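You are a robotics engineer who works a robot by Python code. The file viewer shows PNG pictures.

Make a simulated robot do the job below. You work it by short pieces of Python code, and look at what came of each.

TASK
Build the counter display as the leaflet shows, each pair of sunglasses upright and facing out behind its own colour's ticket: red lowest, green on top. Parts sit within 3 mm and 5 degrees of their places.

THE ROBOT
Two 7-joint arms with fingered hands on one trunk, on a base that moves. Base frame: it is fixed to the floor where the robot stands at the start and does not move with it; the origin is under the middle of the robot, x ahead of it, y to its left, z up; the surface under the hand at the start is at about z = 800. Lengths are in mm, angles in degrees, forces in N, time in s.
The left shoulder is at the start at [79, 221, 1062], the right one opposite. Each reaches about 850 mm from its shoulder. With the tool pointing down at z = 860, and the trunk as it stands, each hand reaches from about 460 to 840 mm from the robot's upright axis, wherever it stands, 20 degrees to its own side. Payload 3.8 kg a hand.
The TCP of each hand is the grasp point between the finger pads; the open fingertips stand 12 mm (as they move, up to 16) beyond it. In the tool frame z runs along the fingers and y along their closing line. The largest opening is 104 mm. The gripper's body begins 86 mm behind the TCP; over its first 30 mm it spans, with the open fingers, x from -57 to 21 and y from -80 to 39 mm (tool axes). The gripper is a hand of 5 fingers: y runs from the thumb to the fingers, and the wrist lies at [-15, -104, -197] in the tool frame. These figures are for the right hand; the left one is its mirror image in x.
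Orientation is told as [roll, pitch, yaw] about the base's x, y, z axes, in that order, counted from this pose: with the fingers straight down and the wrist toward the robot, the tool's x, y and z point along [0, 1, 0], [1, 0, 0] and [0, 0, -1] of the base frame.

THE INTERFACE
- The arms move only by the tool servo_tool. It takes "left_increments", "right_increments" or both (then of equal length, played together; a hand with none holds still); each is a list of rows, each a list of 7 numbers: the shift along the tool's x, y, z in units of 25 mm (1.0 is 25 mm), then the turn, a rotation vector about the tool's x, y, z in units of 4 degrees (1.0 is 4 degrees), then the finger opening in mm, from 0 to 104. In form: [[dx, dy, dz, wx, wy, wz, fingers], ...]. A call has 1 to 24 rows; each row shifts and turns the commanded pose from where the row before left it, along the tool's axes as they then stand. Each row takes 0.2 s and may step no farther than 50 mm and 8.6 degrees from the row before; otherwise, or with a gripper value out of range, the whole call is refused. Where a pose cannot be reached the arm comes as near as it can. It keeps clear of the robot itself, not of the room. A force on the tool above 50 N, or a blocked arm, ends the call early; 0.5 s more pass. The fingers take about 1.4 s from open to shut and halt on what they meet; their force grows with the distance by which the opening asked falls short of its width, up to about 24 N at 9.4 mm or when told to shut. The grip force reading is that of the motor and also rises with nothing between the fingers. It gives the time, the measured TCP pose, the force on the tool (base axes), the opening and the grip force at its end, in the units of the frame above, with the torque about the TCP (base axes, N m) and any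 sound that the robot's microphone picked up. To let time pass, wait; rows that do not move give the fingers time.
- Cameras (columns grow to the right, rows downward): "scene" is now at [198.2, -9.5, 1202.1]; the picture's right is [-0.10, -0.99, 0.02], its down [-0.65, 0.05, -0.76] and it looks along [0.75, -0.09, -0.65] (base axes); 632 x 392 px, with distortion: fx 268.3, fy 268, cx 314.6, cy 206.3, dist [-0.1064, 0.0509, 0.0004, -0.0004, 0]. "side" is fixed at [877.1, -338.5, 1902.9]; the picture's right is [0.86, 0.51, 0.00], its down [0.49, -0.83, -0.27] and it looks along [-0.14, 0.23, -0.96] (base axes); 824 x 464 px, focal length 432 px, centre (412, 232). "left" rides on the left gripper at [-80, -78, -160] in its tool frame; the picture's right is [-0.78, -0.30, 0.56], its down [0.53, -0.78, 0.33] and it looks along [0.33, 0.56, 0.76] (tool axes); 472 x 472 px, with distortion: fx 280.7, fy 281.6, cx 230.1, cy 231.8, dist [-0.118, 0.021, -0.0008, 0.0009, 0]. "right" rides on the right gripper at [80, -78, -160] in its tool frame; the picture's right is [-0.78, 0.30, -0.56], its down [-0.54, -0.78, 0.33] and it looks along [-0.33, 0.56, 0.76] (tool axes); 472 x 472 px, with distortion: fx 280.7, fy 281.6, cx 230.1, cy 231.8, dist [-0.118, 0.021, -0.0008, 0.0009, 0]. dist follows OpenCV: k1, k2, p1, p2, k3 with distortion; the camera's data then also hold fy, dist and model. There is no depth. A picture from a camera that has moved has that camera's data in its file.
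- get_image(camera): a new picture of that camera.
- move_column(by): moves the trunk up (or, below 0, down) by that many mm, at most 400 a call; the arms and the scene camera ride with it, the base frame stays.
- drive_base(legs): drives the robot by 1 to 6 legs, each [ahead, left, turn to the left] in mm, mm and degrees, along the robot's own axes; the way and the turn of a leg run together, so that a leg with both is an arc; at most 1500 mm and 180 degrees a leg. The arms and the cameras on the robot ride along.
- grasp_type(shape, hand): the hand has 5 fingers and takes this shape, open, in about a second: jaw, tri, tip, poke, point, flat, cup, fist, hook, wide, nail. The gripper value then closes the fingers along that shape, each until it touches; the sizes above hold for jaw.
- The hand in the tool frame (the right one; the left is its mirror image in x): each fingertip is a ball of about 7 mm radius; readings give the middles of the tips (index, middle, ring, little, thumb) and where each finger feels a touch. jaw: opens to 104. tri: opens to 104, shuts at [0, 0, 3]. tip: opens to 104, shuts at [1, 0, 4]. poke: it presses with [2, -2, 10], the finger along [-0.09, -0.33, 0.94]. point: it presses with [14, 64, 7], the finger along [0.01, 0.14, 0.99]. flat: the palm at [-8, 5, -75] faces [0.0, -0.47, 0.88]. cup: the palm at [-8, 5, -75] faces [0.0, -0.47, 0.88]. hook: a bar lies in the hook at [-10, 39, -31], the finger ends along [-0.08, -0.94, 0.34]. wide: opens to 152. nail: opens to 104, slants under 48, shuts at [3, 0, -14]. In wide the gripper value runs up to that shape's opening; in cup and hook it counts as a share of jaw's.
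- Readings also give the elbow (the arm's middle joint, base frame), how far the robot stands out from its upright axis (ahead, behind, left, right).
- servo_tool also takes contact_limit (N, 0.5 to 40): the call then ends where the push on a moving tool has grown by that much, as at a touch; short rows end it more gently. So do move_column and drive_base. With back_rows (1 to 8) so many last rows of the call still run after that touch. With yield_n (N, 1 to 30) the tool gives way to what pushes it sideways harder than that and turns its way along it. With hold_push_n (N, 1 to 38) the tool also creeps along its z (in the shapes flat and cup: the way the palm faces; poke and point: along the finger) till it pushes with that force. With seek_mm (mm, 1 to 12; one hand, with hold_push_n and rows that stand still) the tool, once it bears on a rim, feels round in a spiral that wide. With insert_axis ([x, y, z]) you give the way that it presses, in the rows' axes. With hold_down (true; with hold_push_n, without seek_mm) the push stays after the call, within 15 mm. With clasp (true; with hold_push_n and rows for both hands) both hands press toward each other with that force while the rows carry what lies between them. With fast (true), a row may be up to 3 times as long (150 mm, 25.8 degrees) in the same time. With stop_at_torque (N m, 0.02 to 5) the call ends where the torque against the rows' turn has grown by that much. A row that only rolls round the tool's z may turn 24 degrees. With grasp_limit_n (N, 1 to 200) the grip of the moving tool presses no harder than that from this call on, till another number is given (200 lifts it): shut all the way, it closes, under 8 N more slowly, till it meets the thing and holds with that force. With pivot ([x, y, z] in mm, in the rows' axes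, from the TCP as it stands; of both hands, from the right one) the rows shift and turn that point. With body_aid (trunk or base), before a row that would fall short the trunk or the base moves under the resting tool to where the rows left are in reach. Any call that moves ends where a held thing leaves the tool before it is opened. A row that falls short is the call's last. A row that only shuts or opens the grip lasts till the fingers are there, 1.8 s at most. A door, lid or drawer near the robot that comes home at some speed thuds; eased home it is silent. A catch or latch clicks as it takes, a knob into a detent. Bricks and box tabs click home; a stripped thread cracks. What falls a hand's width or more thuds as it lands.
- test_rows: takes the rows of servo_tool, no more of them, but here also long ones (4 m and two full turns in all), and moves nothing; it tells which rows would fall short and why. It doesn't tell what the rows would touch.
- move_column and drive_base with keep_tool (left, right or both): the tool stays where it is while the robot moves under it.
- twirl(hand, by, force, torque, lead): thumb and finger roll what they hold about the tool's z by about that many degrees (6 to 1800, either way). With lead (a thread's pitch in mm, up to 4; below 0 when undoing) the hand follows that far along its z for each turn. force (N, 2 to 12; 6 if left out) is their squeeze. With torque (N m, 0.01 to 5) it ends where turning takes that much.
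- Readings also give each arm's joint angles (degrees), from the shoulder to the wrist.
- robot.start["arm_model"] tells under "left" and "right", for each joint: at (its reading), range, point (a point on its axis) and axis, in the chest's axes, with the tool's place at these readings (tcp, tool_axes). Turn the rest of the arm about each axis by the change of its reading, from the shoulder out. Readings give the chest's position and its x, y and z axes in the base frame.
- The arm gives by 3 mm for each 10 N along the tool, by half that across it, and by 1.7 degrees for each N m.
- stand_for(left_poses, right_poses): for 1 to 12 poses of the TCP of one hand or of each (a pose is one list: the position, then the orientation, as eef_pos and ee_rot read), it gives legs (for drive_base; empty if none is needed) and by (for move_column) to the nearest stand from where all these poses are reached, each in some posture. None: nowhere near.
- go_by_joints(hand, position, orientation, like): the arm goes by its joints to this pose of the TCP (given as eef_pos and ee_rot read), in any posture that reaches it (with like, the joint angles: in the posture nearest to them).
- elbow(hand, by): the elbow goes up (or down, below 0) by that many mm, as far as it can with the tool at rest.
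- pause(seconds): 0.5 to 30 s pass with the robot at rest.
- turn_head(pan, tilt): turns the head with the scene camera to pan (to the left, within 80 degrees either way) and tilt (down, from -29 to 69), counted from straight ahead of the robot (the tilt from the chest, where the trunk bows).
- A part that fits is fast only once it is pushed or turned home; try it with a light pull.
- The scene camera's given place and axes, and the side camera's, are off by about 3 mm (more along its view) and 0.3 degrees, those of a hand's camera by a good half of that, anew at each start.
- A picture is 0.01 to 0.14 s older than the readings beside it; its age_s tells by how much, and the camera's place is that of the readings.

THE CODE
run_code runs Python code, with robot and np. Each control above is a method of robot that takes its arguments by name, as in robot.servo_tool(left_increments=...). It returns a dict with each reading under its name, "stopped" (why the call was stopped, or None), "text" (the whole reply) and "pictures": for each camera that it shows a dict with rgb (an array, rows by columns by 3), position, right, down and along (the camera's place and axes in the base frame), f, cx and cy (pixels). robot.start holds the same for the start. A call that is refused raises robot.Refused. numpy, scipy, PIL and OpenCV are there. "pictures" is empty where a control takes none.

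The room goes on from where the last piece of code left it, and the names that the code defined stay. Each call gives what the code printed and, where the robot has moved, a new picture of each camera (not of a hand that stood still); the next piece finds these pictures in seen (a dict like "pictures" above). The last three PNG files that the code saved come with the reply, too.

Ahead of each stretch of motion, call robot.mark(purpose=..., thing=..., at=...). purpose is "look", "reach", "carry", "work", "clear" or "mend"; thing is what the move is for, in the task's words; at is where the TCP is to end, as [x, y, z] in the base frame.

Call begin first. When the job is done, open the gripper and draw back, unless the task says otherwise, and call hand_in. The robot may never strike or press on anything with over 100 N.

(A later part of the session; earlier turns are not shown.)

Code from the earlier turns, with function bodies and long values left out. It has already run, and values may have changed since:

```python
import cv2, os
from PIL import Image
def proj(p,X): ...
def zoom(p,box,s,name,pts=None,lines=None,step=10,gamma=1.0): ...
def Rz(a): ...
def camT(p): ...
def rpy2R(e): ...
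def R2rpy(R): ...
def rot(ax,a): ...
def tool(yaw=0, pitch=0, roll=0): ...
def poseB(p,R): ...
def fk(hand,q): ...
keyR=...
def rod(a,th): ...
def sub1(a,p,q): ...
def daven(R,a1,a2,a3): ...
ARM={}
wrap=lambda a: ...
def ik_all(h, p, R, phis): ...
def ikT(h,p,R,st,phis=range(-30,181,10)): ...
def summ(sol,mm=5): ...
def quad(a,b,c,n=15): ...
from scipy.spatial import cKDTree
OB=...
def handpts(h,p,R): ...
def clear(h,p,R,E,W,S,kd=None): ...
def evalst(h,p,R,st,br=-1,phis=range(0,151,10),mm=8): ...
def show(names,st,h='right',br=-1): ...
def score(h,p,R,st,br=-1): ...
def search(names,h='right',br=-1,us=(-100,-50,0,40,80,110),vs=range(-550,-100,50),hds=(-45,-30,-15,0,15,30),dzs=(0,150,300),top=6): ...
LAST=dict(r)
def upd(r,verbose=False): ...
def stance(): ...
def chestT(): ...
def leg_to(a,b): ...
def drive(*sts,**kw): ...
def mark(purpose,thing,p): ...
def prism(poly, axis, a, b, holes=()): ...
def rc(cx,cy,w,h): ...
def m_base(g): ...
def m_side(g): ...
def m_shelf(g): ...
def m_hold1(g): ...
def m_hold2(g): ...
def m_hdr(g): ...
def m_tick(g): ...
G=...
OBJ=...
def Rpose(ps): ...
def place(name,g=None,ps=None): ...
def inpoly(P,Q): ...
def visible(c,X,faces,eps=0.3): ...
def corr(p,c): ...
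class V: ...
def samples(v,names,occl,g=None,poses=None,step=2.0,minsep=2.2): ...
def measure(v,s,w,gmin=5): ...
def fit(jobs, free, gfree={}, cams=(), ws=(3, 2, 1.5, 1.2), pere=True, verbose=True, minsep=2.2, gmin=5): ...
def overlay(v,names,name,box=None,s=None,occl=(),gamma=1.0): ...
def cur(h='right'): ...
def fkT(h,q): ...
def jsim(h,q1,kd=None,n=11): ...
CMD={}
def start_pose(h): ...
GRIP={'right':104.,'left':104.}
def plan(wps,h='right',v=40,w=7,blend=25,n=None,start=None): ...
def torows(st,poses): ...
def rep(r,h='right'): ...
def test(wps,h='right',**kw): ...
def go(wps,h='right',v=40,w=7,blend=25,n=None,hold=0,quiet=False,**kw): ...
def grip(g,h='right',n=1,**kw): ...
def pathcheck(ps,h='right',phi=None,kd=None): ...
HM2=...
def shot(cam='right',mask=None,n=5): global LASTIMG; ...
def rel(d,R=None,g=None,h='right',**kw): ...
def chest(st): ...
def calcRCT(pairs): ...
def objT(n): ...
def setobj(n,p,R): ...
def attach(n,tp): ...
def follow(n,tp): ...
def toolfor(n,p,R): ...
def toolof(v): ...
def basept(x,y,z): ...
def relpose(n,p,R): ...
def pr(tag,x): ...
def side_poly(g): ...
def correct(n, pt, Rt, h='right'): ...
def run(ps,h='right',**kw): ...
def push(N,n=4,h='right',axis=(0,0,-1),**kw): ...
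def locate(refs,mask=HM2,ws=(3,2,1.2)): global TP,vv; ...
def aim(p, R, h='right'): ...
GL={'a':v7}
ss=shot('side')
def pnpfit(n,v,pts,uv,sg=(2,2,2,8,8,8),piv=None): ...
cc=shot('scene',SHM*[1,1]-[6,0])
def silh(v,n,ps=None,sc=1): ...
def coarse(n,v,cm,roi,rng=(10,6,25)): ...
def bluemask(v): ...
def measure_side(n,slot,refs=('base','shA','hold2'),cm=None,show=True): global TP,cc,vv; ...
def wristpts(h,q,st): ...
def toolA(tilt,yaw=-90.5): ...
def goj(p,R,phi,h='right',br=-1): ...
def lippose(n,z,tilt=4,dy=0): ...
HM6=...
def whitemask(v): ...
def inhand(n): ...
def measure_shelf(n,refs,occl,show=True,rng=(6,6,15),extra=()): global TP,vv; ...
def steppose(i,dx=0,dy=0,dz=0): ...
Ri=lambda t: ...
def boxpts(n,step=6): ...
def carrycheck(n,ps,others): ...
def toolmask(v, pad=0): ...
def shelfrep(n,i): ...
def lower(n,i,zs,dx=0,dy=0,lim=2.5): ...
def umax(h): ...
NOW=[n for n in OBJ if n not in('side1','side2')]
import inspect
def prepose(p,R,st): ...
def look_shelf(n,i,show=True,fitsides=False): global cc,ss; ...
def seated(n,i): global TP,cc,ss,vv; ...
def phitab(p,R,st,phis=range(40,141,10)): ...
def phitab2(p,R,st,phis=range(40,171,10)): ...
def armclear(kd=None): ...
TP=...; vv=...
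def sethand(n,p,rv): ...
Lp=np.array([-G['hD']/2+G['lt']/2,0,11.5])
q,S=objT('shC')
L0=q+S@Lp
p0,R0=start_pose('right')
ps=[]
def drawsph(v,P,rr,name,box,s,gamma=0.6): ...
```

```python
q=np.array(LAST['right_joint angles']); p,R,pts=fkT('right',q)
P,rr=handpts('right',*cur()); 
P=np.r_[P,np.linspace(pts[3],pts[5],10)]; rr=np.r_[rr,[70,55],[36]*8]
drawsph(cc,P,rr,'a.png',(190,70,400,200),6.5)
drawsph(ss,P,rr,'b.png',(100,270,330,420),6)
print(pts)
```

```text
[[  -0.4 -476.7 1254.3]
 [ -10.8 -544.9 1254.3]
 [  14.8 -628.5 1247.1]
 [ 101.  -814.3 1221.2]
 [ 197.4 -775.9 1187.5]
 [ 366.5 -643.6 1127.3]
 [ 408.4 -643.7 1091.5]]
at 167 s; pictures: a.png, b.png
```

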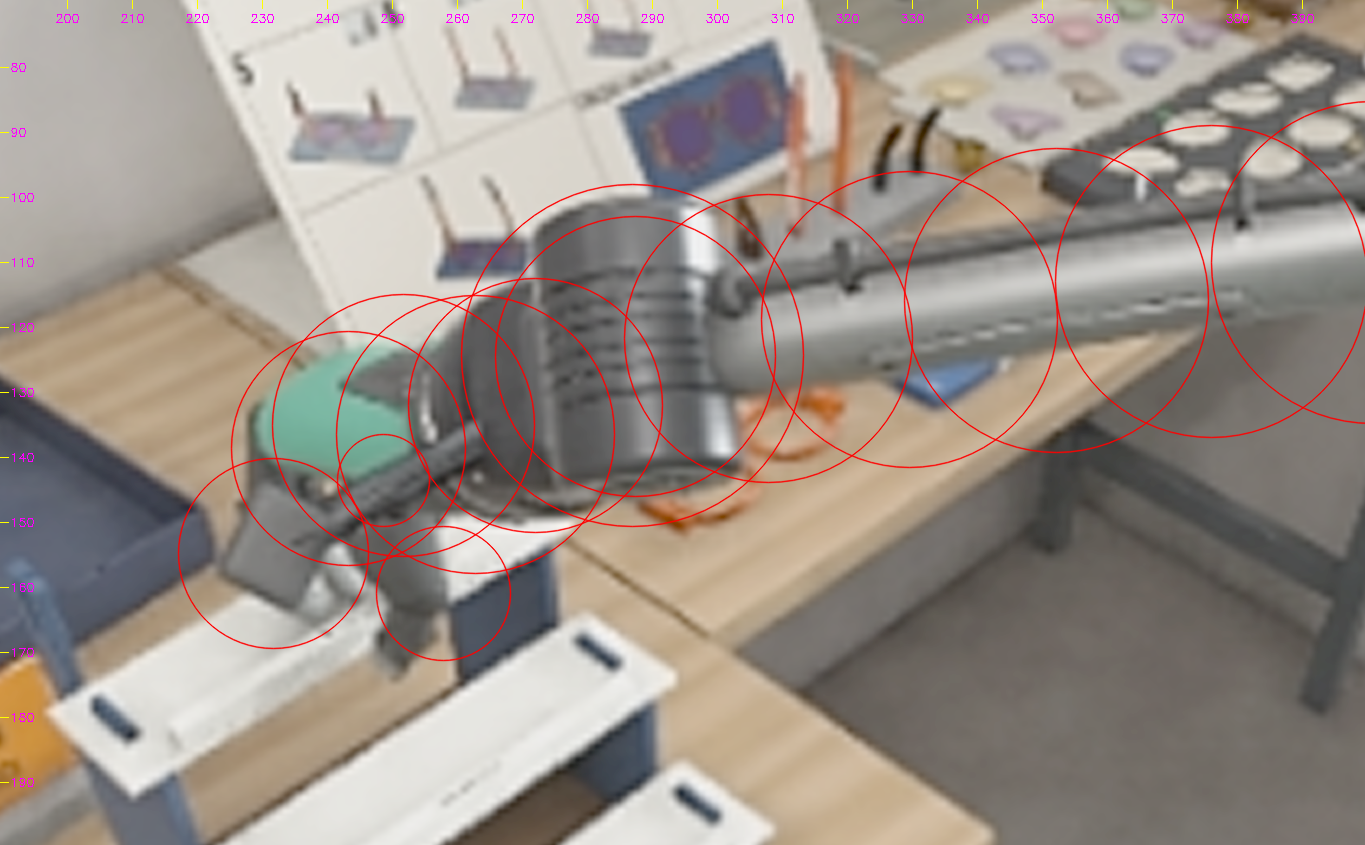

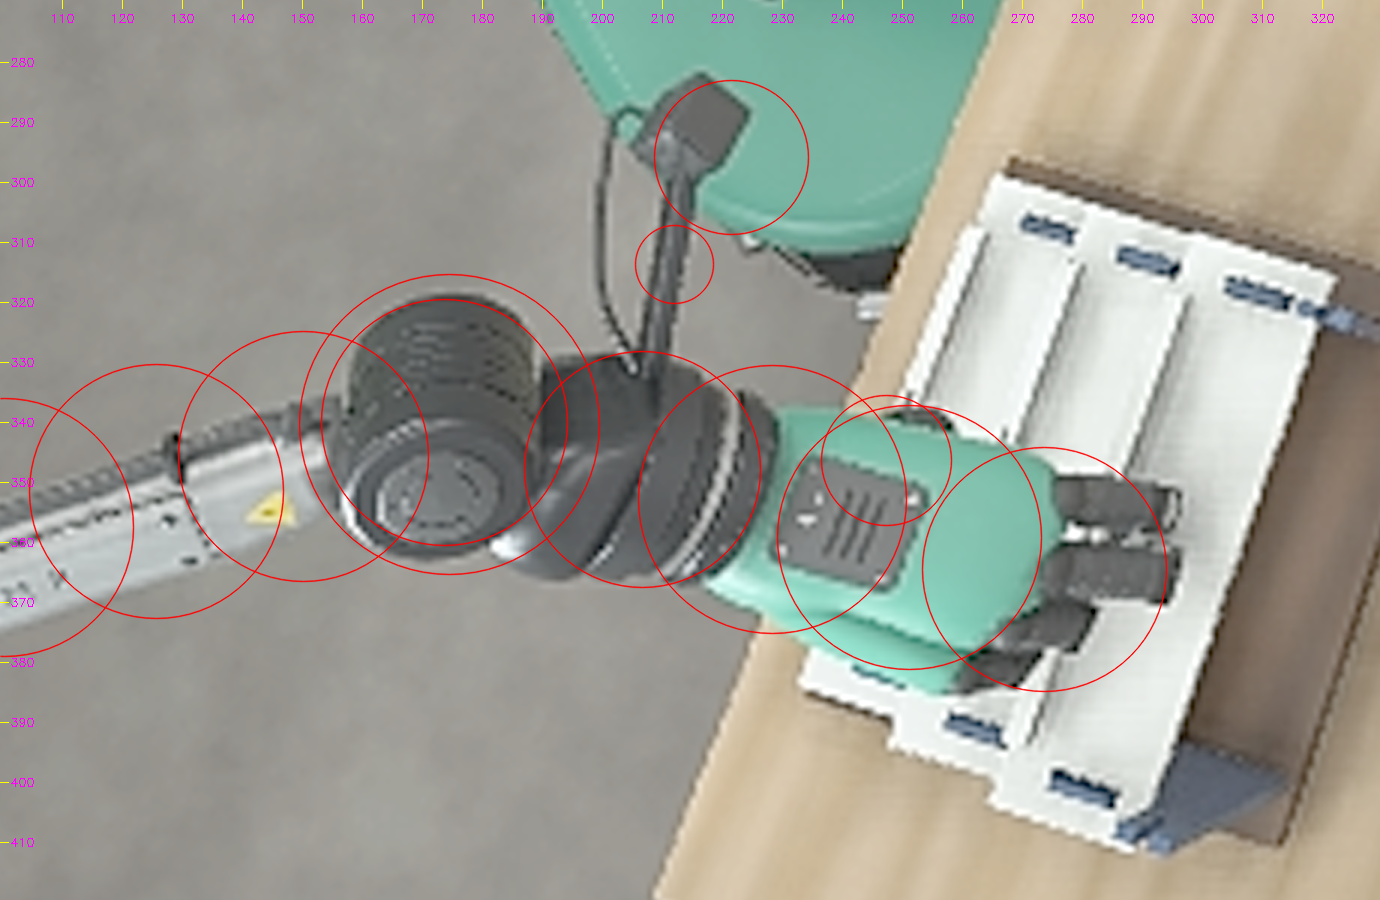

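```python
def handpts(h,p,R):
    sx=1 if h=='right' else -1
    L=[((86,-83,-168),24),((45,-80,-165),12),((-15,-104,-197),44),((-15,-70,-152),36),((-15,-45,-120),42),((-15,-10,-95),42),((-15,14,-60),38),((0,-48,-60),22)]
    return np.array([np.array(p)+R@(np.array(a)*[sx,1,1]) for a,r in L]),np.array([r for a,r in L])
def hdrpose(dx=0,dy=0,dz=0):
    pL,RL=objT('sL'); pR,RR=objT('sR'); t=np.array([G['nc'],0,G['sH']-G['nd']])
    a=pL+RL@t; b=pR+RR@t; y=(a-b); y[2]=0; y/=np.linalg.norm(y); R=np.c_[np.cross(y,[0,0,1.]),y,[0,0,1.]]
    return (a+b)/2+R@np.array([dx,dy,dz]),R
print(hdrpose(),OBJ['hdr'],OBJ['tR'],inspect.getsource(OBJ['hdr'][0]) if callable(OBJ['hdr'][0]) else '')
keep=list(OBJ['hdr'][1]); setobj('hdr',*hdrpose())
DISP=np.concatenate([boxpts(o,4) for o in ['base','sL','sR','shA','shB','shC']]); HP=boxpts('hdr',4); OBJ['hdr'][1]=keep
TRAY=np.concatenate([quad((742,-420,838),(742,-690,838),(953,-420,838),8)])
KD3=cKDTree(np.concatenate([DISP,HP,TRAY,OB['leaf1'],OB['bottle']]))
KDD=cKDTree(np.concatenate([DISP,TRAY,OB['leaf1'],OB['bottle']]))
def clr(p,R,E,W,S,kd):
    P,r=handpts('right',p,R); dh=(kd.query(P)[0]-r).min()
    A=np.r_[np.linspace(E,W,14)[:-1],np.linspace(S,E,8)]; ra=np.r_[[70,55,45,40],np.linspace(36,28,9),[70]*3,[45]*5]
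    return dh,(kd.query(A)[0]-ra).min()
def best(p,R,st,kd,phis=range(20,131,10)):
    c,Rc=chest(st); S=c+Rc@ARM['right']['S']; o=[]
    for ph,q,mg,E,W in ikT('right',p,R,st,phis):
        if q[5]<0 and q[1]<90 and abs(q[2])<140 and mg>5: o.append((ph,int(mg),*map(int,clr(p,R,E,W,S,kd)),np.round(q).astype(int).tolist()))
    return o
now=(*stance()[:3],0)
for tl in(-15,-20,-25):
  for v_ in(-592,-647,-702):
    print(tl,v_,[x[:4] for x in best(np.array([668.5,v_,834]),tool(0,tl),now,KD3,(60,80,100,120))])
```

```text
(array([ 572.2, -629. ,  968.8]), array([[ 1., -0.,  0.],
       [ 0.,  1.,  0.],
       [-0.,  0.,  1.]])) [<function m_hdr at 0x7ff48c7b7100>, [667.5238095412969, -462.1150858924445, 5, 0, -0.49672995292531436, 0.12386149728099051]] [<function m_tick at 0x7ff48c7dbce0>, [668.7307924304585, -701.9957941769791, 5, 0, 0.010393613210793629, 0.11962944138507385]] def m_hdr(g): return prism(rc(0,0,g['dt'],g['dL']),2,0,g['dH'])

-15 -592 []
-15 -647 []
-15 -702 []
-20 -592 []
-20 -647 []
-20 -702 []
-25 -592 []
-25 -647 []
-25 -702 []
at 167 s; pictures: none, as the robot has not moved
```

```python
def umax(h): a=np.radians(h); return 356-25-(135*abs(np.cos(a))+185*abs(np.sin(a)))
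def sc(p,R,st,kd,phis=(40,60,80,100,115)):
    o=best(p,R,st,kd,phis); return max([min(x[1],x[2]+15,x[3]) for x in o],default=-99)
import time; t0=time.time()
for tl in(-15,-20):
  res=[]
  for dz in(0,100):
    for hd in(-45,-30,-15,0,15):
      for u in (umax(hd),umax(hd)-50):
        for v_ in range(-500,-149,70):
          st=(u,v_,hd,dz); s=999
          for vt in(-702,-592):
              s=min(s,sc(np.array([668.5,vt,834]),tool(0,tl),st,KD3))
              if s<0: break
          res.append((s,tuple(int(a) for a in st)))
  res.sort(key=lambda x:-x[0]); print(tl,res[:10],time.time()-t0)
```

```text
-15 [(12, (152, -500, 15, 100)), (11, (196, -500, 0, 100)), (10, (152, -500, 15, 0)), (10, (196, -430, 0, 100)), (10, (152, -430, 15, 100)), (9, (196, -500, 0, 0)), (9, (146, -500, 0, 100)), (9, (102, -500, 15, 100)), (8, (152, -430, 15, 0)), (8, (196, -360, 0, 100))] 1.6669385433197021
-20 [(27, (152, -430, 15, 100)), (26, (152, -500, 15, 100)), (25, (102, -500, 15, 100)), (24, (196, -500, 0, 100)), (24, (152, -360, 15, 100)), (23, (196, -430, 0, 100)), (23, (196, -360, 0, 100)), (23, (146, -500, 0, 100)), (22, (102, -430, 15, 100)), (21, (196, -500, 0, 0))] 2.705064296722412
at 167 s; pictures: none, as the robot has not moved
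```

```python
def slotpose(i,dx=0,dy=0,dz=0):
    p,R=objT(['shA','shB','shC'][i]); return p+R@np.array([-G['hD']/2+G['lt']/2+dx,dy,G['lH']+dz]),R
keyR.update(hdr=(np.array([667.5,-462,876]),tool(0,0)),hdrUp=(np.array([640,-520,1090.]),tool(0,0)),hdrP=(hdrpose()[0]+[0,0,70],tool(0,0)),hdrP2=(hdrpose()[0]+[0,0,110],tool(0,0)),
 tR=(np.array([668.5,-702,834]),tool(0,-20)),tY=(np.array([668.5,-592,834]),tool(0,-20)),tUp=(np.array([640,-650,1085.]),tool(0,-5)),
 s0=(slotpose(0,dz=17)[0],tool(0,2)),s0up=(slotpose(0,dz=120)[0],tool(0,2)),s2=(slotpose(2,dz=17)[0],tool(0,2)),s2up=(slotpose(2,dz=120)[0],tool(0,2)))
KS=['hdr','hdrUp','hdrP','hdrP2','tR','tY','tUp','s0','s0up','s2','s2up']
def tab(st,names=KS):
    print(st)
    for k in names:
        o=best(*keyR[k],st,KDD if k.startswith('hdr') else KD3,range(0,131,10)); o=[x for x in o if x[3]>10]
        if not o: print('  ',k,'--'); continue
        b=max(o,key=lambda x:min(x[1],x[3])); print('  ',k,f'phi {o[0][0]}..{o[-1][0]} best {b[0]} m{b[1]} hand {b[2]} arm {b[3]}',b[4], 'q2max',max(x[4][1] for x in o))
res=[]
for dz in(0,60,120):
    for hd in(-30,-15,0,15):
      for u in (umax(hd),umax(hd)-40,umax(hd)-80):
        for v_ in range(-500,-149,50):
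          st=(u,v_,hd,dz); s=999
          for k in ['tR','tY','s0','s2','hdrP','hdr','tUp','s2up']:
              o=best(*keyR[k],st,KDD if k.startswith('hdr') else KD3,(20,45,70,90,110)); s=min(s,max([min(x[1],x[3]) for x in o],default=-9))
              if s<0: break
          res.append((s,tuple(int(a) for a in st)))
res.sort(key=lambda x:-x[0]); print(res[:12]); tab(res[0][1]); tab(res[2][1])
```

```text
[(14, (196, -150, 0, 60)), (14, (152, -150, 15, 60)), (13, (112, -200, 15, 60)), (12, (156, -200, 0, 60)), (12, (72, -250, 15, 60)), (12, (152, -200, 15, 120)), (11, (116, -250, 0, 60)), (11, (152, -450, -15, 120)), (11, (152, -400, -15, 120)), (11, (196, -200, 0, 120)), (10, (196, -150, 0, 0)), (10, (152, -150, 15, 0))]
(196, -150, 0, 60)
   hdr phi 0..120 best 30 m41 hand 31 arm 72 [0, 25, -1, 102, 22, -61, 6] q2max 68
   hdrUp phi 0..80 best 40 m23 hand 133 arm 211 [6, 44, 14, 121, 44, -89, 12] q2max 80
   hdrP phi 0..80 best 30 m27 hand 87 arm 223 [-8, 32, 39, 116, 48, -87, -14] q2max 65
   hdrP2 phi 0..70 best 40 m26 hand 122 arm 258 [-12, 42, 41, 118, 56, -86, -6] q2max 62
   tR phi 100..130 best 130 m25 hand 20 arm 18 [73, 53, -121, 39, 133, -38, -29] q2max 55
   tY phi 100..130 best 120 m27 hand 21 arm 20 [79, 59, -119, 67, 97, -33, 10] q2max 61
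   tUp phi 0..80 best 70 m44 hand 85 arm 217 [-9, 73, 21, 99, 73, -69, 3] q2max 80
   s0 phi 0..70 best 40 m26 hand 12 arm 216 [-36, 4, 52, 118, 59, -65, -47] q2max 22
   s0up phi 0..60 best 10 m13 hand 90 arm 260 [-11, -4, 70, 131, 48, -99, -50] q2max 17
   s2 phi 0..80 best 10 m23 hand 11 arm 191 [-6, 7, 51, 121, 39, -90, -38] q2max 51
   s2up phi 10..70 best 20 m16 hand 67 arm 217 [-8, 23, 53, 127, 50, -99, -21] q2max 49
(112, -200, 15, 60)
   hdr phi 0..120 best 30 m45 hand 31 arm 70 [0, 26, 8, 98, 18, -62, 13] q2max 73
   hdrUp phi 0..80 best 40 m25 hand 133 arm 210 [0, 45, 24, 118, 41, -89, 17] q2max 77
   hdrP phi 0..70 best 30 m26 hand 87 arm 230 [-13, 30, 48, 118, 44, -86, -8] q2max 53
   hdrP2 phi 0..70 best 40 m24 hand 122 arm 261 [-20, 39, 51, 119, 52, -85, 0] q2max 55
   tR phi 100..130 best 130 m32 hand 20 arm 17 [68, 63, -115, 39, 131, -37, -23] q2max 64
   tY phi 100..130 best 120 m33 hand 21 arm 20 [74, 67, -114, 65, 97, -33, 14] q2max 68
   tUp phi 0..80 best 60 m39 hand 85 arm 213 [-21, 63, 40, 100, 64, -76, 7] q2max 74
   s0 phi 10..70 best 50 m20 hand 12 arm 220 [-45, 1, 51, 122, 55, -54, -32] q2max 13
   s0up phi 0..60 best 0 m8 hand 90 arm 256 [-2, -13, 81, 135, 38, -100, -51] q2max 8
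   s2 phi 0..70 best 0 m20 hand 11 arm 190 [-1, -1, 62, 123, 29, -91, -38] q2max 37
   s2up phi 0..60 best 20 m14 hand 67 arm 225 [-12, 20, 60, 130, 45, -98, -15] q2max 37
at 167 s; pictures: none, as the robot has not moved
```

```python
def sc2(k,st,phis):
    o=best(*keyR[k],st,KDD if k.startswith('hdr') else KD3,phis)
    if len(o)<len(phis): return -9
    return min(min(x[1],x[3],82-x[4][1]) for x in o)
keyR['tUp']=(np.array([640,-650,1085.]),tool(0,-8)); keyR['s0up']=(slotpose(0,dz=70)[0],tool(0,2)); keyR['s2up']=(slotpose(2,dz=110)[0],tool(0,0))
for tl in(-20,-26):
  keyR['tR']=(np.array([668.5,-702,834]),tool(0,tl)); keyR['tY']=(np.array([668.5,-592,834]),tool(0,tl))
  res=[]; t0=time.time()
  for dz in(0,60,120):
    for hd in(-60,-45,-30,-15,0,15):
      for u in (umax(hd),umax(hd)-45):
        for v_ in range(-550,-49,50):
          st=(u,v_,hd,dz)
          for ph in (60,80,100):
            s=999
            for k in ['tR','tY','s0','s2','tUp','s2up','s0up']:
              s=min(s,sc2(k,st,(ph-8,ph+8)))
              if s<0: break
            res.append((s,tuple(int(a) for a in st),ph))
  res.sort(key=lambda x:-x[0]); print(tl,res[:12],time.time()-t0)
```

```text
-20 [(11, (152, -450, -15, 120), 80), (11, (152, -400, -15, 120), 80), (9, (152, -400, -15, 120), 60), (8, (152, -450, -15, 120), 60), (8, (152, -400, -15, 120), 100), (8, (151, -550, 0, 120), 80), (7, (152, -550, -15, 60), 100), (6, (151, -550, 0, 120), 60), (5, (152, -550, -15, 60), 80), (4, (151, -250, 0, 120), 60), (3, (152, -300, -15, 60), 80), (3, (151, -300, 0, 120), 60)] 5.932298421859741
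-26 [(8, (196, -200, 0, 120), 60), (8, (151, -550, 0, 120), 60), (8, (151, -550, 0, 120), 80), (7, (151, -300, 0, 120), 60), (6, (152, -200, 15, 120), 60), (5, (196, -250, 0, 120), 60), (2, (196, -150, 0, 60), 60), (2, (151, -250, 0, 60), 60), (0, (196, -200, 0, 60), 60), (-1, (152, -350, -15, 0), 60), (-1, (196, -350, 0, 0), 80), (-1, (152, -150, 15, 0), 60)] 4.324349641799927
at 167 s; pictures: none, as the robot has not moved
```

```python
keyR['tR']=(np.array([668.5,-702,834]),tool(0,-20)); keyR['tY']=(np.array([668.5,-592,834]),tool(0,-20)); keyR['s1']=(slotpose(1,dz=17)[0],tool(0,2))
def tab2(st,names,phis=(50,70,90,110)):
    print(st)
    for k in names:
        o=best(*keyR[k],st,KDD if k.startswith('hdr') else KD3,phis); print(f'  {k:6s}',' | '.join(f'{x[0]}: m{x[1]} h{x[2]} a{x[3]} {x[4][:4]}' for x in o))
for st in [(152,-420,-15,120),(130,-450,-15,120),(140,-480,-10,120)]: tab2(st,KS)
```

```text
(152, -420, -15, 120)
  hdr    50: m24 h31 a70 [44, 1, -72, 60] | 70: m25 h31 a71 [54, 3, -89, 60] | 90: m24 h31 a74 [65, 2, -107, 60] | 110: m20 h31 a76 [74, -3, -123, 60]
  hdrUp  50: m31 h133 a242 [50, 18, -58, 100] | 70: m38 h133 a265 [66, 24, -76, 100] | 90: m43 h133 a270 [84, 25, -95, 100] | 110: m33 h133 a276 [101, 21, -114, 100]
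  hdrP   50: m28 h87 a240 [30, 37, -46, 116] | 70: m28 h87 a243 [50, 47, -68, 116] | 90: m28 h87 a247 [77, 49, -97, 116] | 110: m23 h87 a252 [100, 43, -124, 116]
  hdrP2  50: m25 h122 a271 [34, 37, -44, 119] | 70: m25 h122 a277 [54, 47, -66, 119] | 90: m25 h122 a282 [81, 50, -95, 119] | 110: m24 h122 a287 [106, 44, -123, 119]
  tR     50: m20 h20 a10 [54, 4, -53, 22] | 70: m20 h20 a11 [58, 6, -73, 22] | 90: m20 h20 a13 [62, 6, -93, 22] | 110: m20 h20 a14 [66, 5, -113, 22]
  tY     50: m20 h21 a9 [52, -3, -60, 28] | 70: m21 h21 a11 [57, -1, -80, 28] | 90: m21 h21 a13 [62, -1, -99, 28] | 110: m20 h21 a16 [67, -3, -118, 28]
  tUp    50: m31 h88 a211 [48, 28, -46, 96] | 70: m41 h88 a222 [64, 37, -67, 96] | 90: m47 h88 a227 [84, 40, -92, 96] | 110: m30 h88 a232 [103, 36, -117, 96]
  s0     50: m21 h12 a222 [-11, 48, -43, 123] | 70: m21 h12 a220 [15, 58, -72, 123] | 90: m21 h12 a218 [50, 58, -111, 123] | 110: m8 h12 a217 [75, 47, -139, 123]
  s0up   50: m11 h54 a258 [-13, 51, -38, 132] | 70: m11 h54 a258 [16, 63, -68, 132] | 90: m11 h54 a257 [58, 63, -113, 132]
  s2     50: m22 h11 a200 [14, 43, -45, 122] | 70: m22 h11 a200 [37, 53, -70, 122] | 90: m22 h11 a200 [67, 54, -103, 122] | 110: m16 h11 a200 [93, 45, -131, 122]
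  s2up   50: m12 h57 a253 [22, 43, -40, 131] | 70: m12 h57 a256 [45, 55, -63, 131] | 90: m12 h57 a260 [79, 58, -98, 131] | 110: m12 h57 a263 [109, 50, -129, 131]
(130, -450, -15, 120)
  hdr    50: m14 h31 a72 [47, -8, -73, 47] | 70: m16 h31 a73 [55, -7, -90, 47] | 90: m15 h31 a74 [64, -8, -107, 47] | 110: m11 h31 a77 [71, -11, -124, 47]
  hdrUp  50: m32 h133 a250 [54, 11, -60, 92] | 70: m39 h133 a265 [68, 17, -77, 92] | 90: m40 h133 a270 [84, 18, -95, 92] | 110: m34 h133 a275 [99, 14, -112, 92]
  hdrP   50: m33 h87 a240 [36, 32, -51, 111] | 70: m33 h87 a243 [55, 40, -73, 111] | 90: m33 h87 a247 [78, 41, -98, 111] | 110: m26 h87 a251 [99, 36, -121, 111]
  hdrP2  50: m30 h122 a271 [40, 32, -49, 114] | 70: m30 h122 a277 [58, 41, -70, 114] | 90: m30 h122 a282 [82, 43, -96, 114] | 110: m27 h122 a287 [104, 37, -119, 114]
  tR     
  tY     
  tUp    50: m32 h88 a212 [52, 23, -50, 91] | 70: m41 h88 a222 [67, 31, -70, 91] | 90: m52 h88 a227 [84, 33, -92, 91] | 110: m32 h88 a232 [101, 29, -115, 91]
  s0     50: m24 h12 a220 [3, 47, -57, 120] | 70: m24 h12 a218 [30, 53, -86, 120] | 90: m24 h12 a217 [58, 49, -117, 120] | 110: m7 h12 a216 [78, 38, -139, 120]
  s0up   50: m14 h54 a256 [3, 50, -53, 129] | 70: m14 h54 a256 [32, 57, -84, 129] | 90: m14 h54 a256 [65, 53, -118, 129]
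  s2     50: m26 h11 a199 [22, 39, -53, 118] | 70: m26 h11 a199 [44, 46, -77, 118] | 90: m26 h11 a199 [70, 46, -105, 118] | 110: m18 h11 a199 [92, 38, -128, 118]
  s2up   50: m17 h57 a252 [30, 38, -48, 126] | 70: m17 h57 a255 [52, 48, -70, 126] | 90: m17 h57 a259 [80, 50, -99, 126] | 110: m17 h57 a263 [105, 43, -124, 126]
(140, -480, -10, 120)
  hdr    50: m18 h31 a70 [46, -4, -73, 53] | 70: m20 h31 a71 [55, -3, -90, 53] | 90: m18 h31 a73 [64, -4, -107, 53] | 110: m14 h31 a76 [73, -8, -124, 53]
  hdrUp  50: m28 h133 a234 [52, 14, -60, 97] | 70: m35 h133 a265 [67, 19, -77, 97] | 90: m43 h133 a270 [84, 20, -95, 97] | 110: m34 h133 a275 [100, 17, -113, 97]
  hdrP   50: m27 h87 a238 [33, 34, -51, 116] | 70: m27 h87 a241 [53, 43, -73, 116] | 90: m27 h87 a245 [78, 44, -99, 116] | 110: m24 h87 a250 [100, 38, -123, 116]
  hdrP2  50: m24 h122 a266 [37, 34, -49, 119] | 70: m24 h122 a275 [56, 43, -70, 119] | 90: m24 h122 a280 [82, 45, -96, 119] | 110: m24 h122 a286 [105, 40, -121, 119]
  tR     50: m30 h20 a7 [49, 8, -54, 35] | 70: m33 h20 a10 [55, 11, -74, 35] | 90: m33 h20 a13 [62, 11, -94, 35] | 110: m32 h20 a16 [68, 10, -114, 35]
  tY     50: m18 h21 a10 [52, -5, -61, 28] | 70: m20 h21 a12 [57, -3, -81, 28] | 90: m20 h21 a14 [62, -3, -100, 28] | 110: m18 h21 a16 [67, -5, -119, 28]
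  tUp    50: m28 h88 a207 [48, 27, -48, 98] | 70: m37 h88 a221 [64, 35, -69, 98] | 90: m45 h88 a227 [84, 38, -93, 98] | 110: m30 h88 a232 [103, 34, -116, 98]
  s0     50: m21 h12 a217 [6, 49, -66, 122] | 70: m21 h12 a215 [35, 52, -96, 122] | 90: m21 h12 a213 [61, 46, -124, 122]
  s0up   50: m11 h54 a254 [7, 52, -63, 132] | 70: m11 h54 a253 [38, 56, -95, 132] | 90: m11 h54 a253 [68, 49, -125, 132]
  s2     50: m21 h11 a197 [20, 41, -54, 122] | 70: m21 h11 a196 [43, 48, -79, 122] | 90: m21 h11 a196 [71, 47, -107, 122] | 110: m16 h11 a196 [92, 38, -130, 122]
  s2up   50: m12 h57 a251 [28, 40, -48, 131] | 70: m12 h57 a253 [51, 50, -71, 131] | 90: m12 h57 a257 [81, 51, -101, 131] | 110: m12 h57 a261 [106, 43, -126, 131]
at 167 s; pictures: none, as the robot has not moved
```

```python
ST=(155,-460,-10,0); tab2((155,-460,-10,120),['hdr','tR','tY','s0','s0up','s2up'])
mark('reach','header',keyR['hdr'][0])
r=upd(robot.move_column(by=120)); CMD.pop('right',None); rep(r,'right'); print(chestT()[0])
if cur()[0][2]>1060:
    r=drive(ST); rep(r,'right')
```

```text
(155, -460, -10, 120)
  hdr    50: m24 h31 a69 [43, 2, -72, 62] | 70: m26 h31 a70 [54, 3, -90, 62] | 90: m24 h31 a73 [65, 2, -107, 62] | 110: m20 h31 a76 [74, -3, -124, 62]
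  tR     50: m36 h20 a5 [45, 13, -52, 44] | 70: m40 h20 a9 [53, 17, -72, 44] | 90: m41 h20 a13 [61, 18, -93, 44] | 110: m33 h20 a18 [69, 16, -114, 44]
  tY     50: m26 h21 a7 [48, 3, -61, 41] | 70: m28 h21 a11 [55, 6, -80, 41] | 90: m29 h21 a15 [62, 6, -99, 41] | 110: m26 h21 a19 [69, 4, -118, 41]
  s0     50: m19 h12 a219 [-3, 51, -57, 124] | 70: m19 h12 a216 [27, 57, -90, 124] | 90: m19 h12 a214 [58, 52, -122, 124]
  s0up   50: m9 h54 a256 [-4, 55, -53, 134] | 70: m9 h54 a254 [30, 61, -88, 134] | 90: m9 h54 a254 [66, 56, -124, 134]
  s2up   50: m9 h57 a251 [22, 43, -43, 135] | 70: m9 h57 a254 [46, 55, -67, 135] | 90: m9 h57 a257 [80, 57, -101, 135] | 110: m9 h57 a261 [109, 48, -130, 135]
t 169.0 stop None | p [ 512.6 -628.7 1076.3] rpy [  0.1 -12.7  -0.3] F [-1.6 -0.4  0.3] T [-0.0, -0.02, 0.02] gap 22.8 gf 0.1 q [46, 58, -59, 105, 34, -49, 46] E [  79. -798. 1265.]
   > stops so far: 1
[ -28.9 -319.5 1378.2]
legs [[ 174. -107.   -1.]] stopped None stance [ 159.8 -458.   -10.2    0. ]
t 171.2 stop None | p [ 658.8 -773.3 1078.8] rpy [  0.2 -12.6  -1.7] F [-0.6  2.   0.2] T [-0.0, -0.01, -0.01] gap 22.8 gf 0.0 q [46, 58, -58, 105, 34, -49, 46] E [ 222. -934. 1268.]
   > stops so far: 1
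at 171 s; pictures: scene, right, left, side
```

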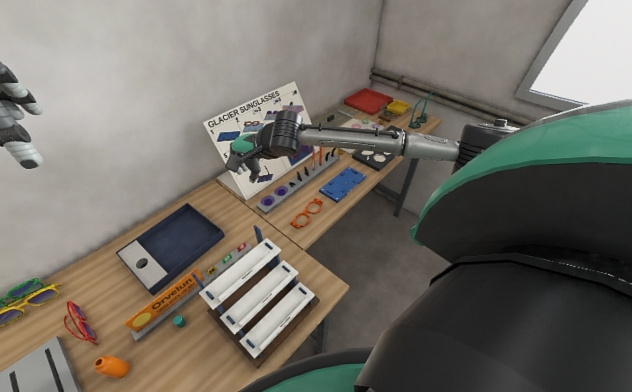

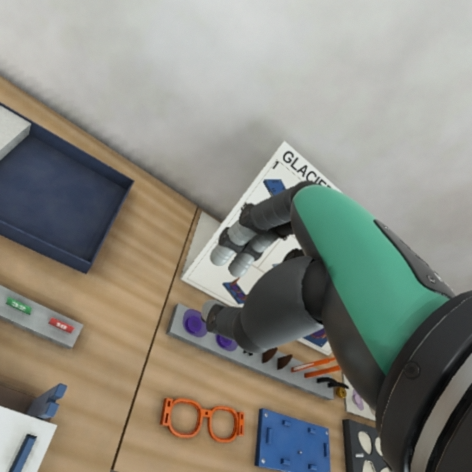

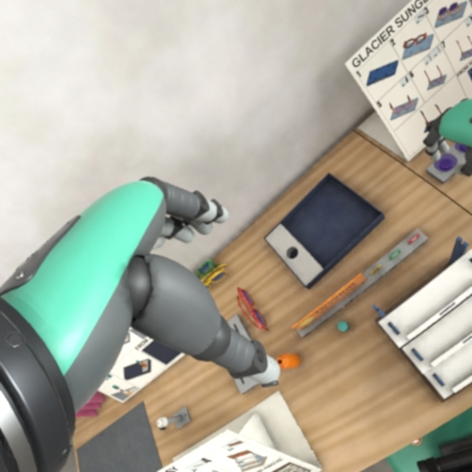

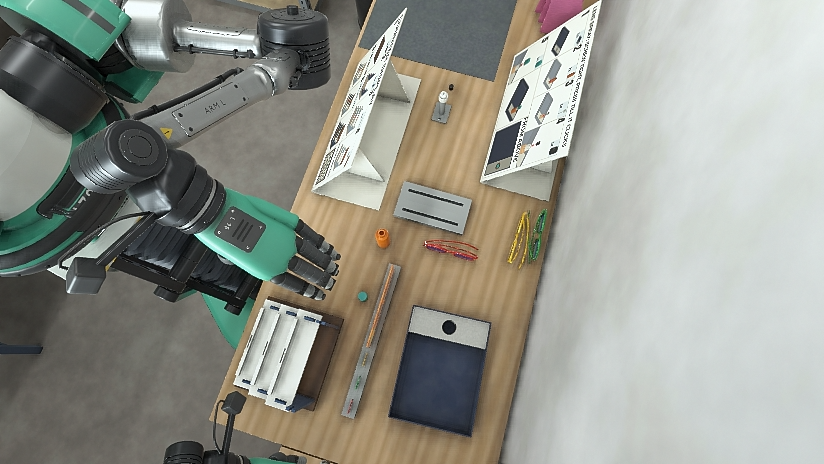

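```python
print(cur('left')[0])
def pathclr(ps,kd,phi=None):
    c,Rc=chestT(); S=c+Rc@ARM['right']['S']; out=[]
    for p,R,g in ps:
        o=best(p,R,chestT(),kd,[phi] if phi else (60,75,90)); out.append((min([x[2] for x in o],default=None),min([x[3] for x in o],default=None),min([x[1] for x in o],default=None)))
    print('hand,arm,margin',out)
ph,Rh=objT('hdr'); top=ph+Rh@[0,0,G['dH']]; print(top)
Rt=tool(0.1,0)
wp=[(top+[0,-40,110],Rt,22),(top+[0,0,60],Rt,22),(top+[0,0,20],Rt,22)]
ps=test(wp,v=42,blend=40); pathclr(ps,KDD)
```

```text
[ 582.4 -491.6 1366.7]
[ 666.9 -462.1  882.4]
11 rows: every row is in reach
hand,arm,margin [(110, 235, 38), (97, 222, 38), (92, 211, 40), (101, 205, 43), (84, 203, 46), (60, 188, 46), (51, 172, 41), (51, 152, 35), (53, 124, 30), (40, 103, 27), (36, 92, 26)]
at 171 s; pictures: scene, side
```

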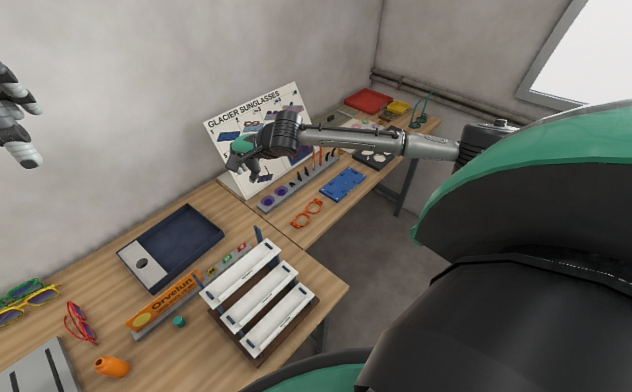

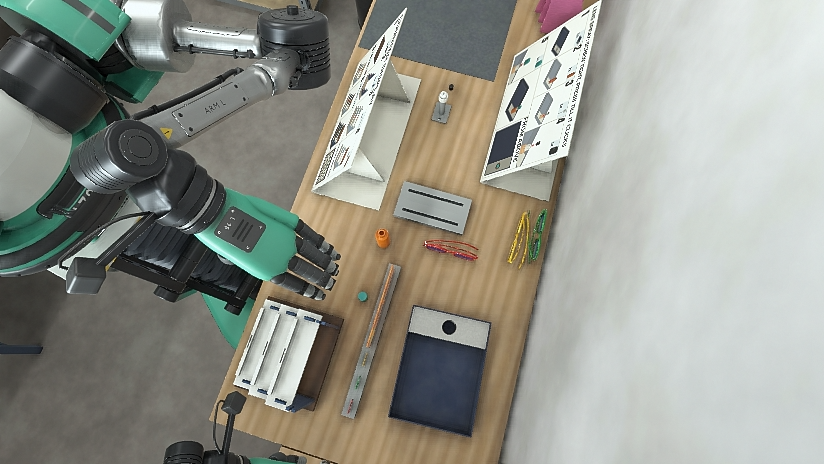

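```python
r=go(wp,v=42,blend=40)
ALL=list(NOW)
locate(['hold2','base','sL'],HM2)
fit([(vv,['hdr'],NOW)],{'hdr':[2,2,0,0,1,.5]},ws=(4,2,1.2),pere=False,minsep=1.2)
overlay(vv,['hdr','hold2','base','sL','shC'],'a.png',box=(0,100,400,472),occl=NOW)
```

```text
t 173.9 stop None | p [ 668.5 -465.3  902.6] rpy [0.  0.2 0.2] F [0.9 0.1 0.1] T [0.03, -0.01, 0.04] gap 21.5 gf 0.1 q [45, 4, -75, 65, 13, -58, 61] E [ 341. -706. 1175.]
   > right joints allow a turn about the tool's z of: [40.0, -80.0]
   > stops so far: 1
tool [ 668.  -465.8  902.4] [-0.   0.2  0.1] e [-0.16, 0.67, 0.45, 0.02, 0.05, -0.0]
right:150/0.11 
  hdr [667.47, -462.28, 5, 0, -0.37, 0.12] sd [1.05, 0.23, 0.8, 0.11]
at 174 s; pictures: scene, right, side, a.png
```

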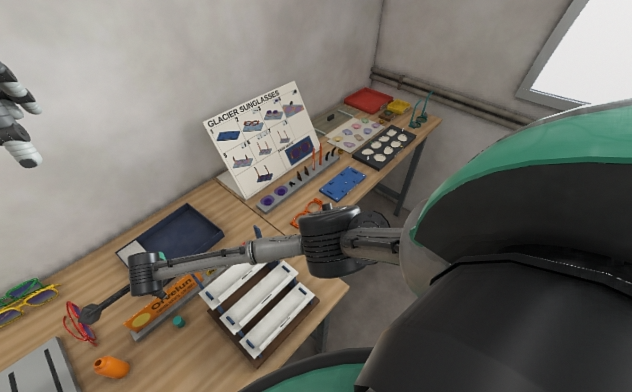

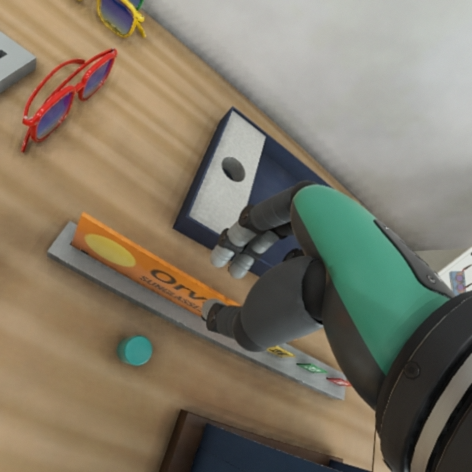

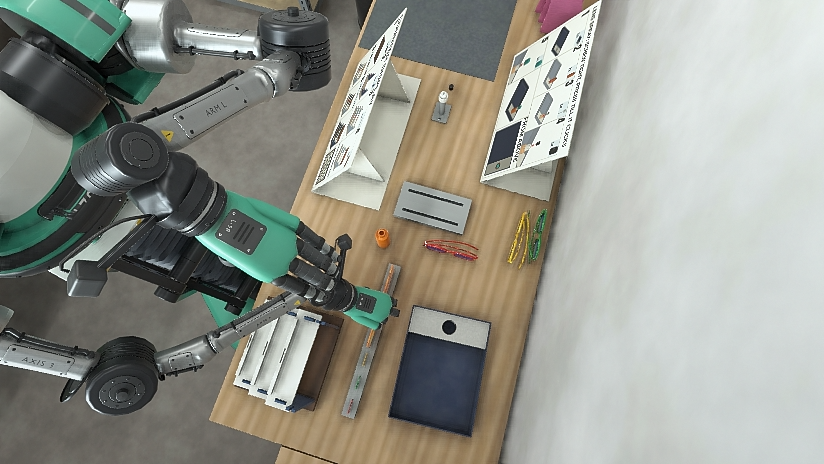

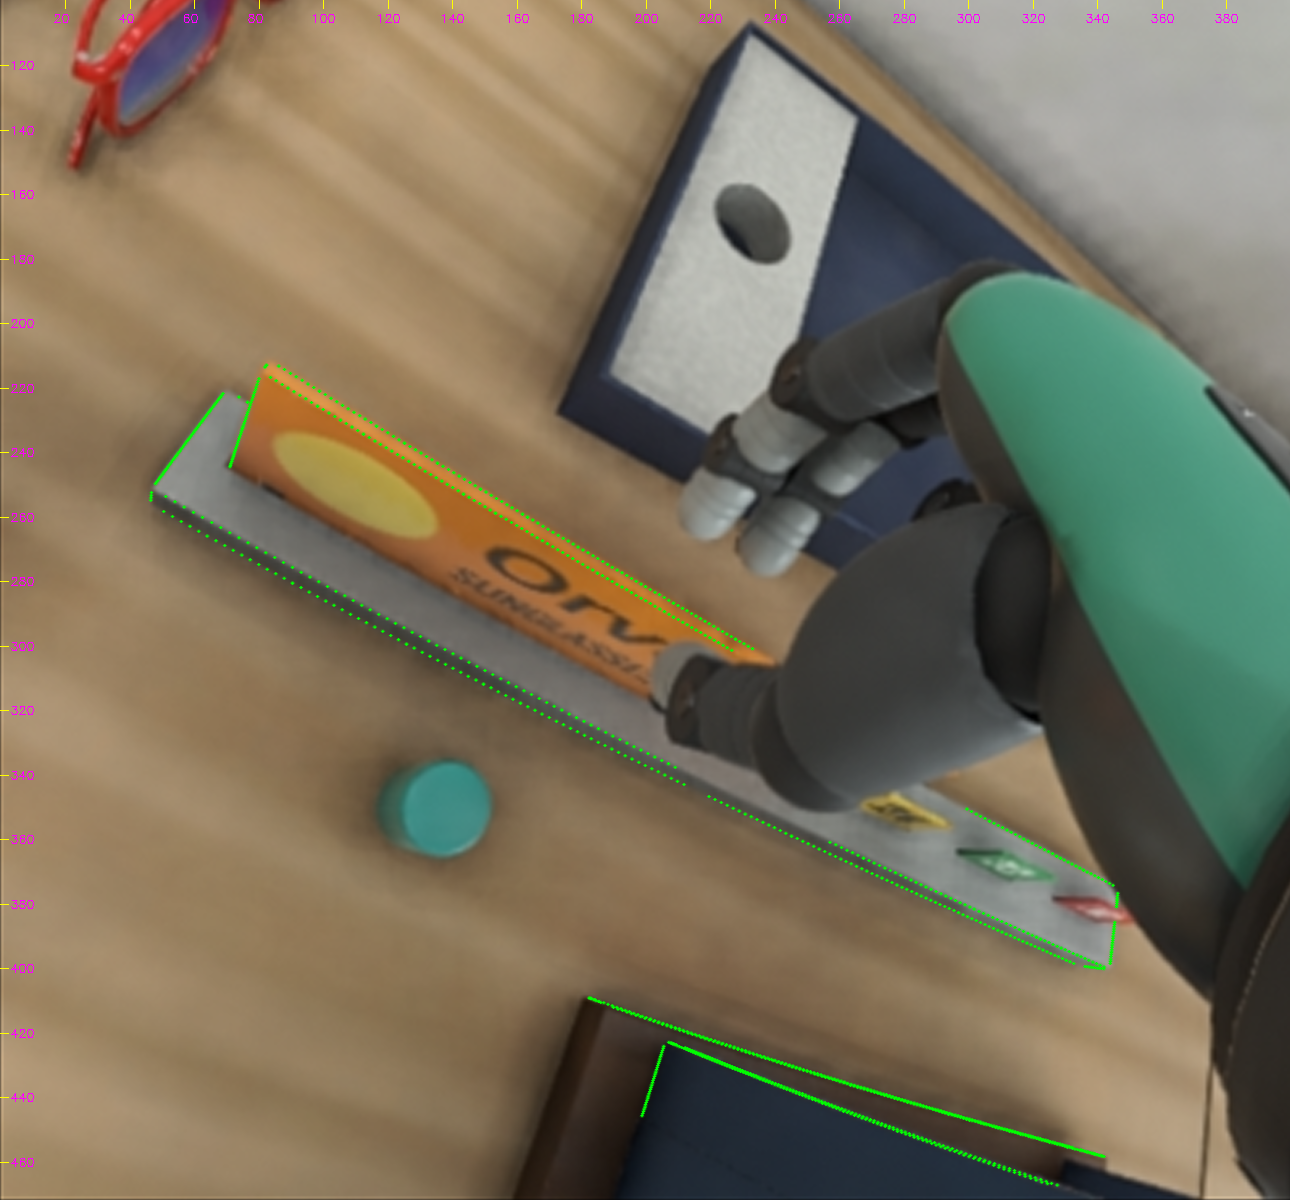

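```python
GL['h']=vv
ph,Rh=objT('hdr'); top=ph+Rh@[0,0,G['dH']]
pa,Ra=aim(top+[0,0,-8],tool(0.1,0)); 
r=go([(pa+[0,0,17],Ra,20),(pa,Ra,14)],v=10,blend=8)
locate(['hold2','base','sL','hdr'],HM2); print('want',top+[0,0,-8])
if abs(TP[0][0]-top[0])<2 and abs(TP[0][1]-top[1])<2.5:
    r=grip(0,grasp_limit_n=14)
    vv=shot('right',HM6); zoom(vv.p,(40,140,340,400),4.5,'a.png')
```

```text
t 175.3 stop None | p [ 669.5 -462.5  873.1] rpy [0.  0.1 0.2] F [ 0.5  0.3 -1.2] T [-0.04, -0.0, -0.03] gap 12.7 gf 0.1 q [44, 1, -76, 58, 11, -54, 62] E [ 333. -692. 1171.]
   > right joints allow a turn about the tool's z of: [30.0, -40.0]
   > stops so far: 1
tool [ 668.2 -462.7  873.8] [-0.1  0.1  0.1] e [0.48, 1.0, 0.21, 0.1, 0.03, 0.1]
want [ 667.  -462.3  874.4]
t 176.6 stop None | p [ 669.5 -462.8  872.9] rpy [0.  0.1 0.2] F [ 1.3 -0.   0. ] T [-0.02, -0.07, -0.01] gap 0.8 gf 14.4 q [44, 1, -76, 58, 11, -54, 62] E [ 333. -692. 1171.]
   > right_mean force: [0.2, 0.07, 0.22]
   > right_touch: [[9.3, 2.4, 4.0], [-10.7, 1.8, 3.1], -, -, [0.8, -0.7, 2.0]]
   > right joints allow a turn about the tool's z of: [30.0, -40.0]
   > stops so far: 1
   tips [[9.0, 5.7, 3.8], [-9.9, 7.2, 3.2], [-25.3, -7.0, -59.7], [-35.7, -8.8, -66.2], [-0.1, -5.7, 2.0]]
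at 177 s; pictures: scene, right, side, a.png
```

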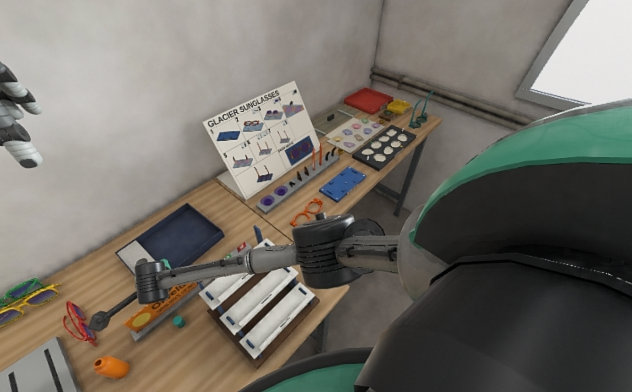

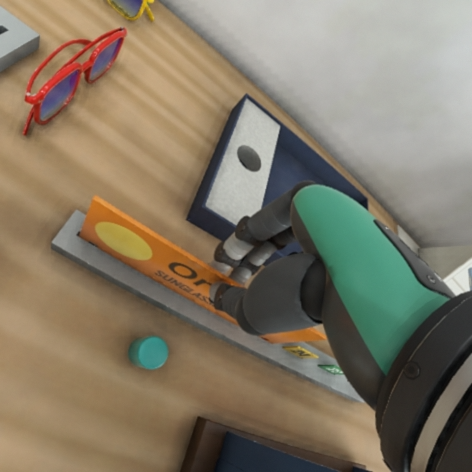

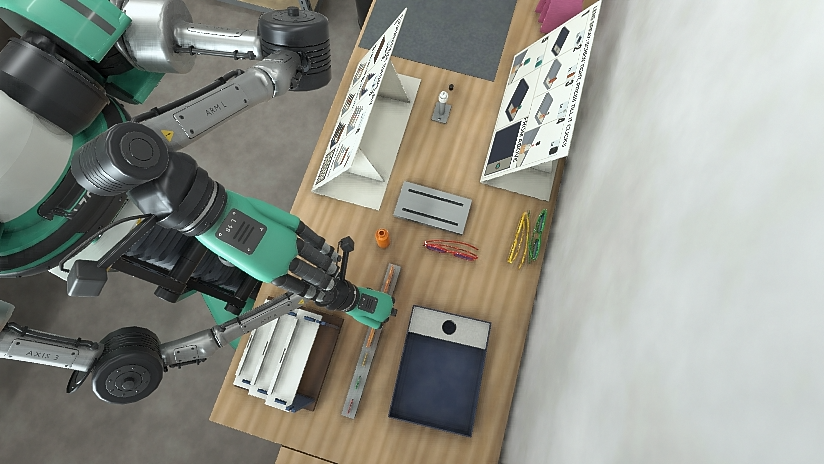

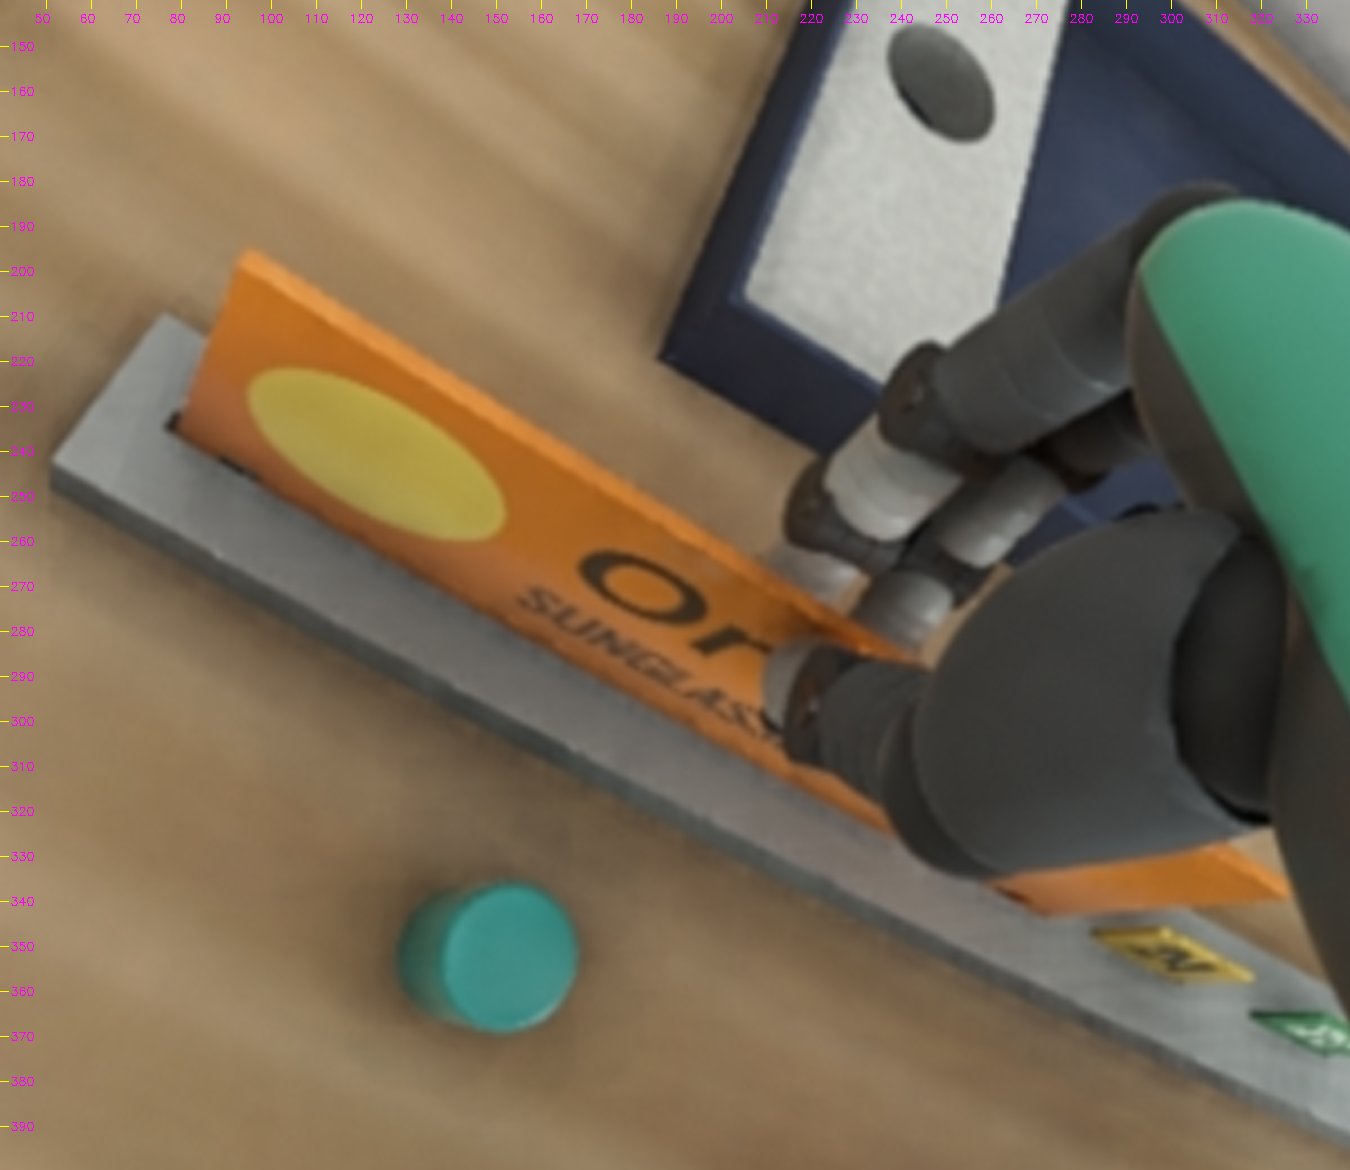

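```python
fit([(vv,['hold2','base','sL'],NOW)],{},ws=(3,2,1.2),verbose=False); TP=toolof(vv)
fit([(vv,['hdr'],NOW)],{'hdr':[.5,3,0,0,3,.5]},ws=(4,2,1.2),pere=False,minsep=1.2); attach('hdr',TP); print(inhand('hdr')); hv0=vv
mark('carry','header',keyR['hdrP'][0])
r=rel((0,0,45),v=12)
vv=shot('right',HM6); TP=toolof(vv); follow('hdr',TP)
overlay(vv,['hdr'],'a.png',box=(40,140,340,400),occl=['hdr'])
cc=toolmask(shot('scene')); zoom(cc.p,(100,240,240,350),9,'b.png')
```

```text
right:130/0.10 
  hdr [667.49, -462.94, 5, 0, -0.04, 0.33] sd [0.49, 0.16, 0.39, 0.14]
([0.2, -0.7, 66.2], [-0.08, 0.04, -0.24])
t 178.3 stop None | p [ 667.9 -460.9  918.1] rpy [0.  0.1 0.2] F [ 0.4 -0.1  0.3] T [0.0, 0.0, 0.0] gap 0.0 gf 14.0 q [45, 4, -74, 68, 13, -61, 60] E [ 338. -710. 1182.]
   > right_touch: [[8.8, 1.8, 4.7], [-9.1, 1.8, 3.1], -, -, [-0.2, -0.9, 2.9]]
   > right joints allow a turn about the tool's z of: [40.0, -80.0]
   > stops so far: 1
at 178 s; pictures: scene, right, side, a.png, b.png
```

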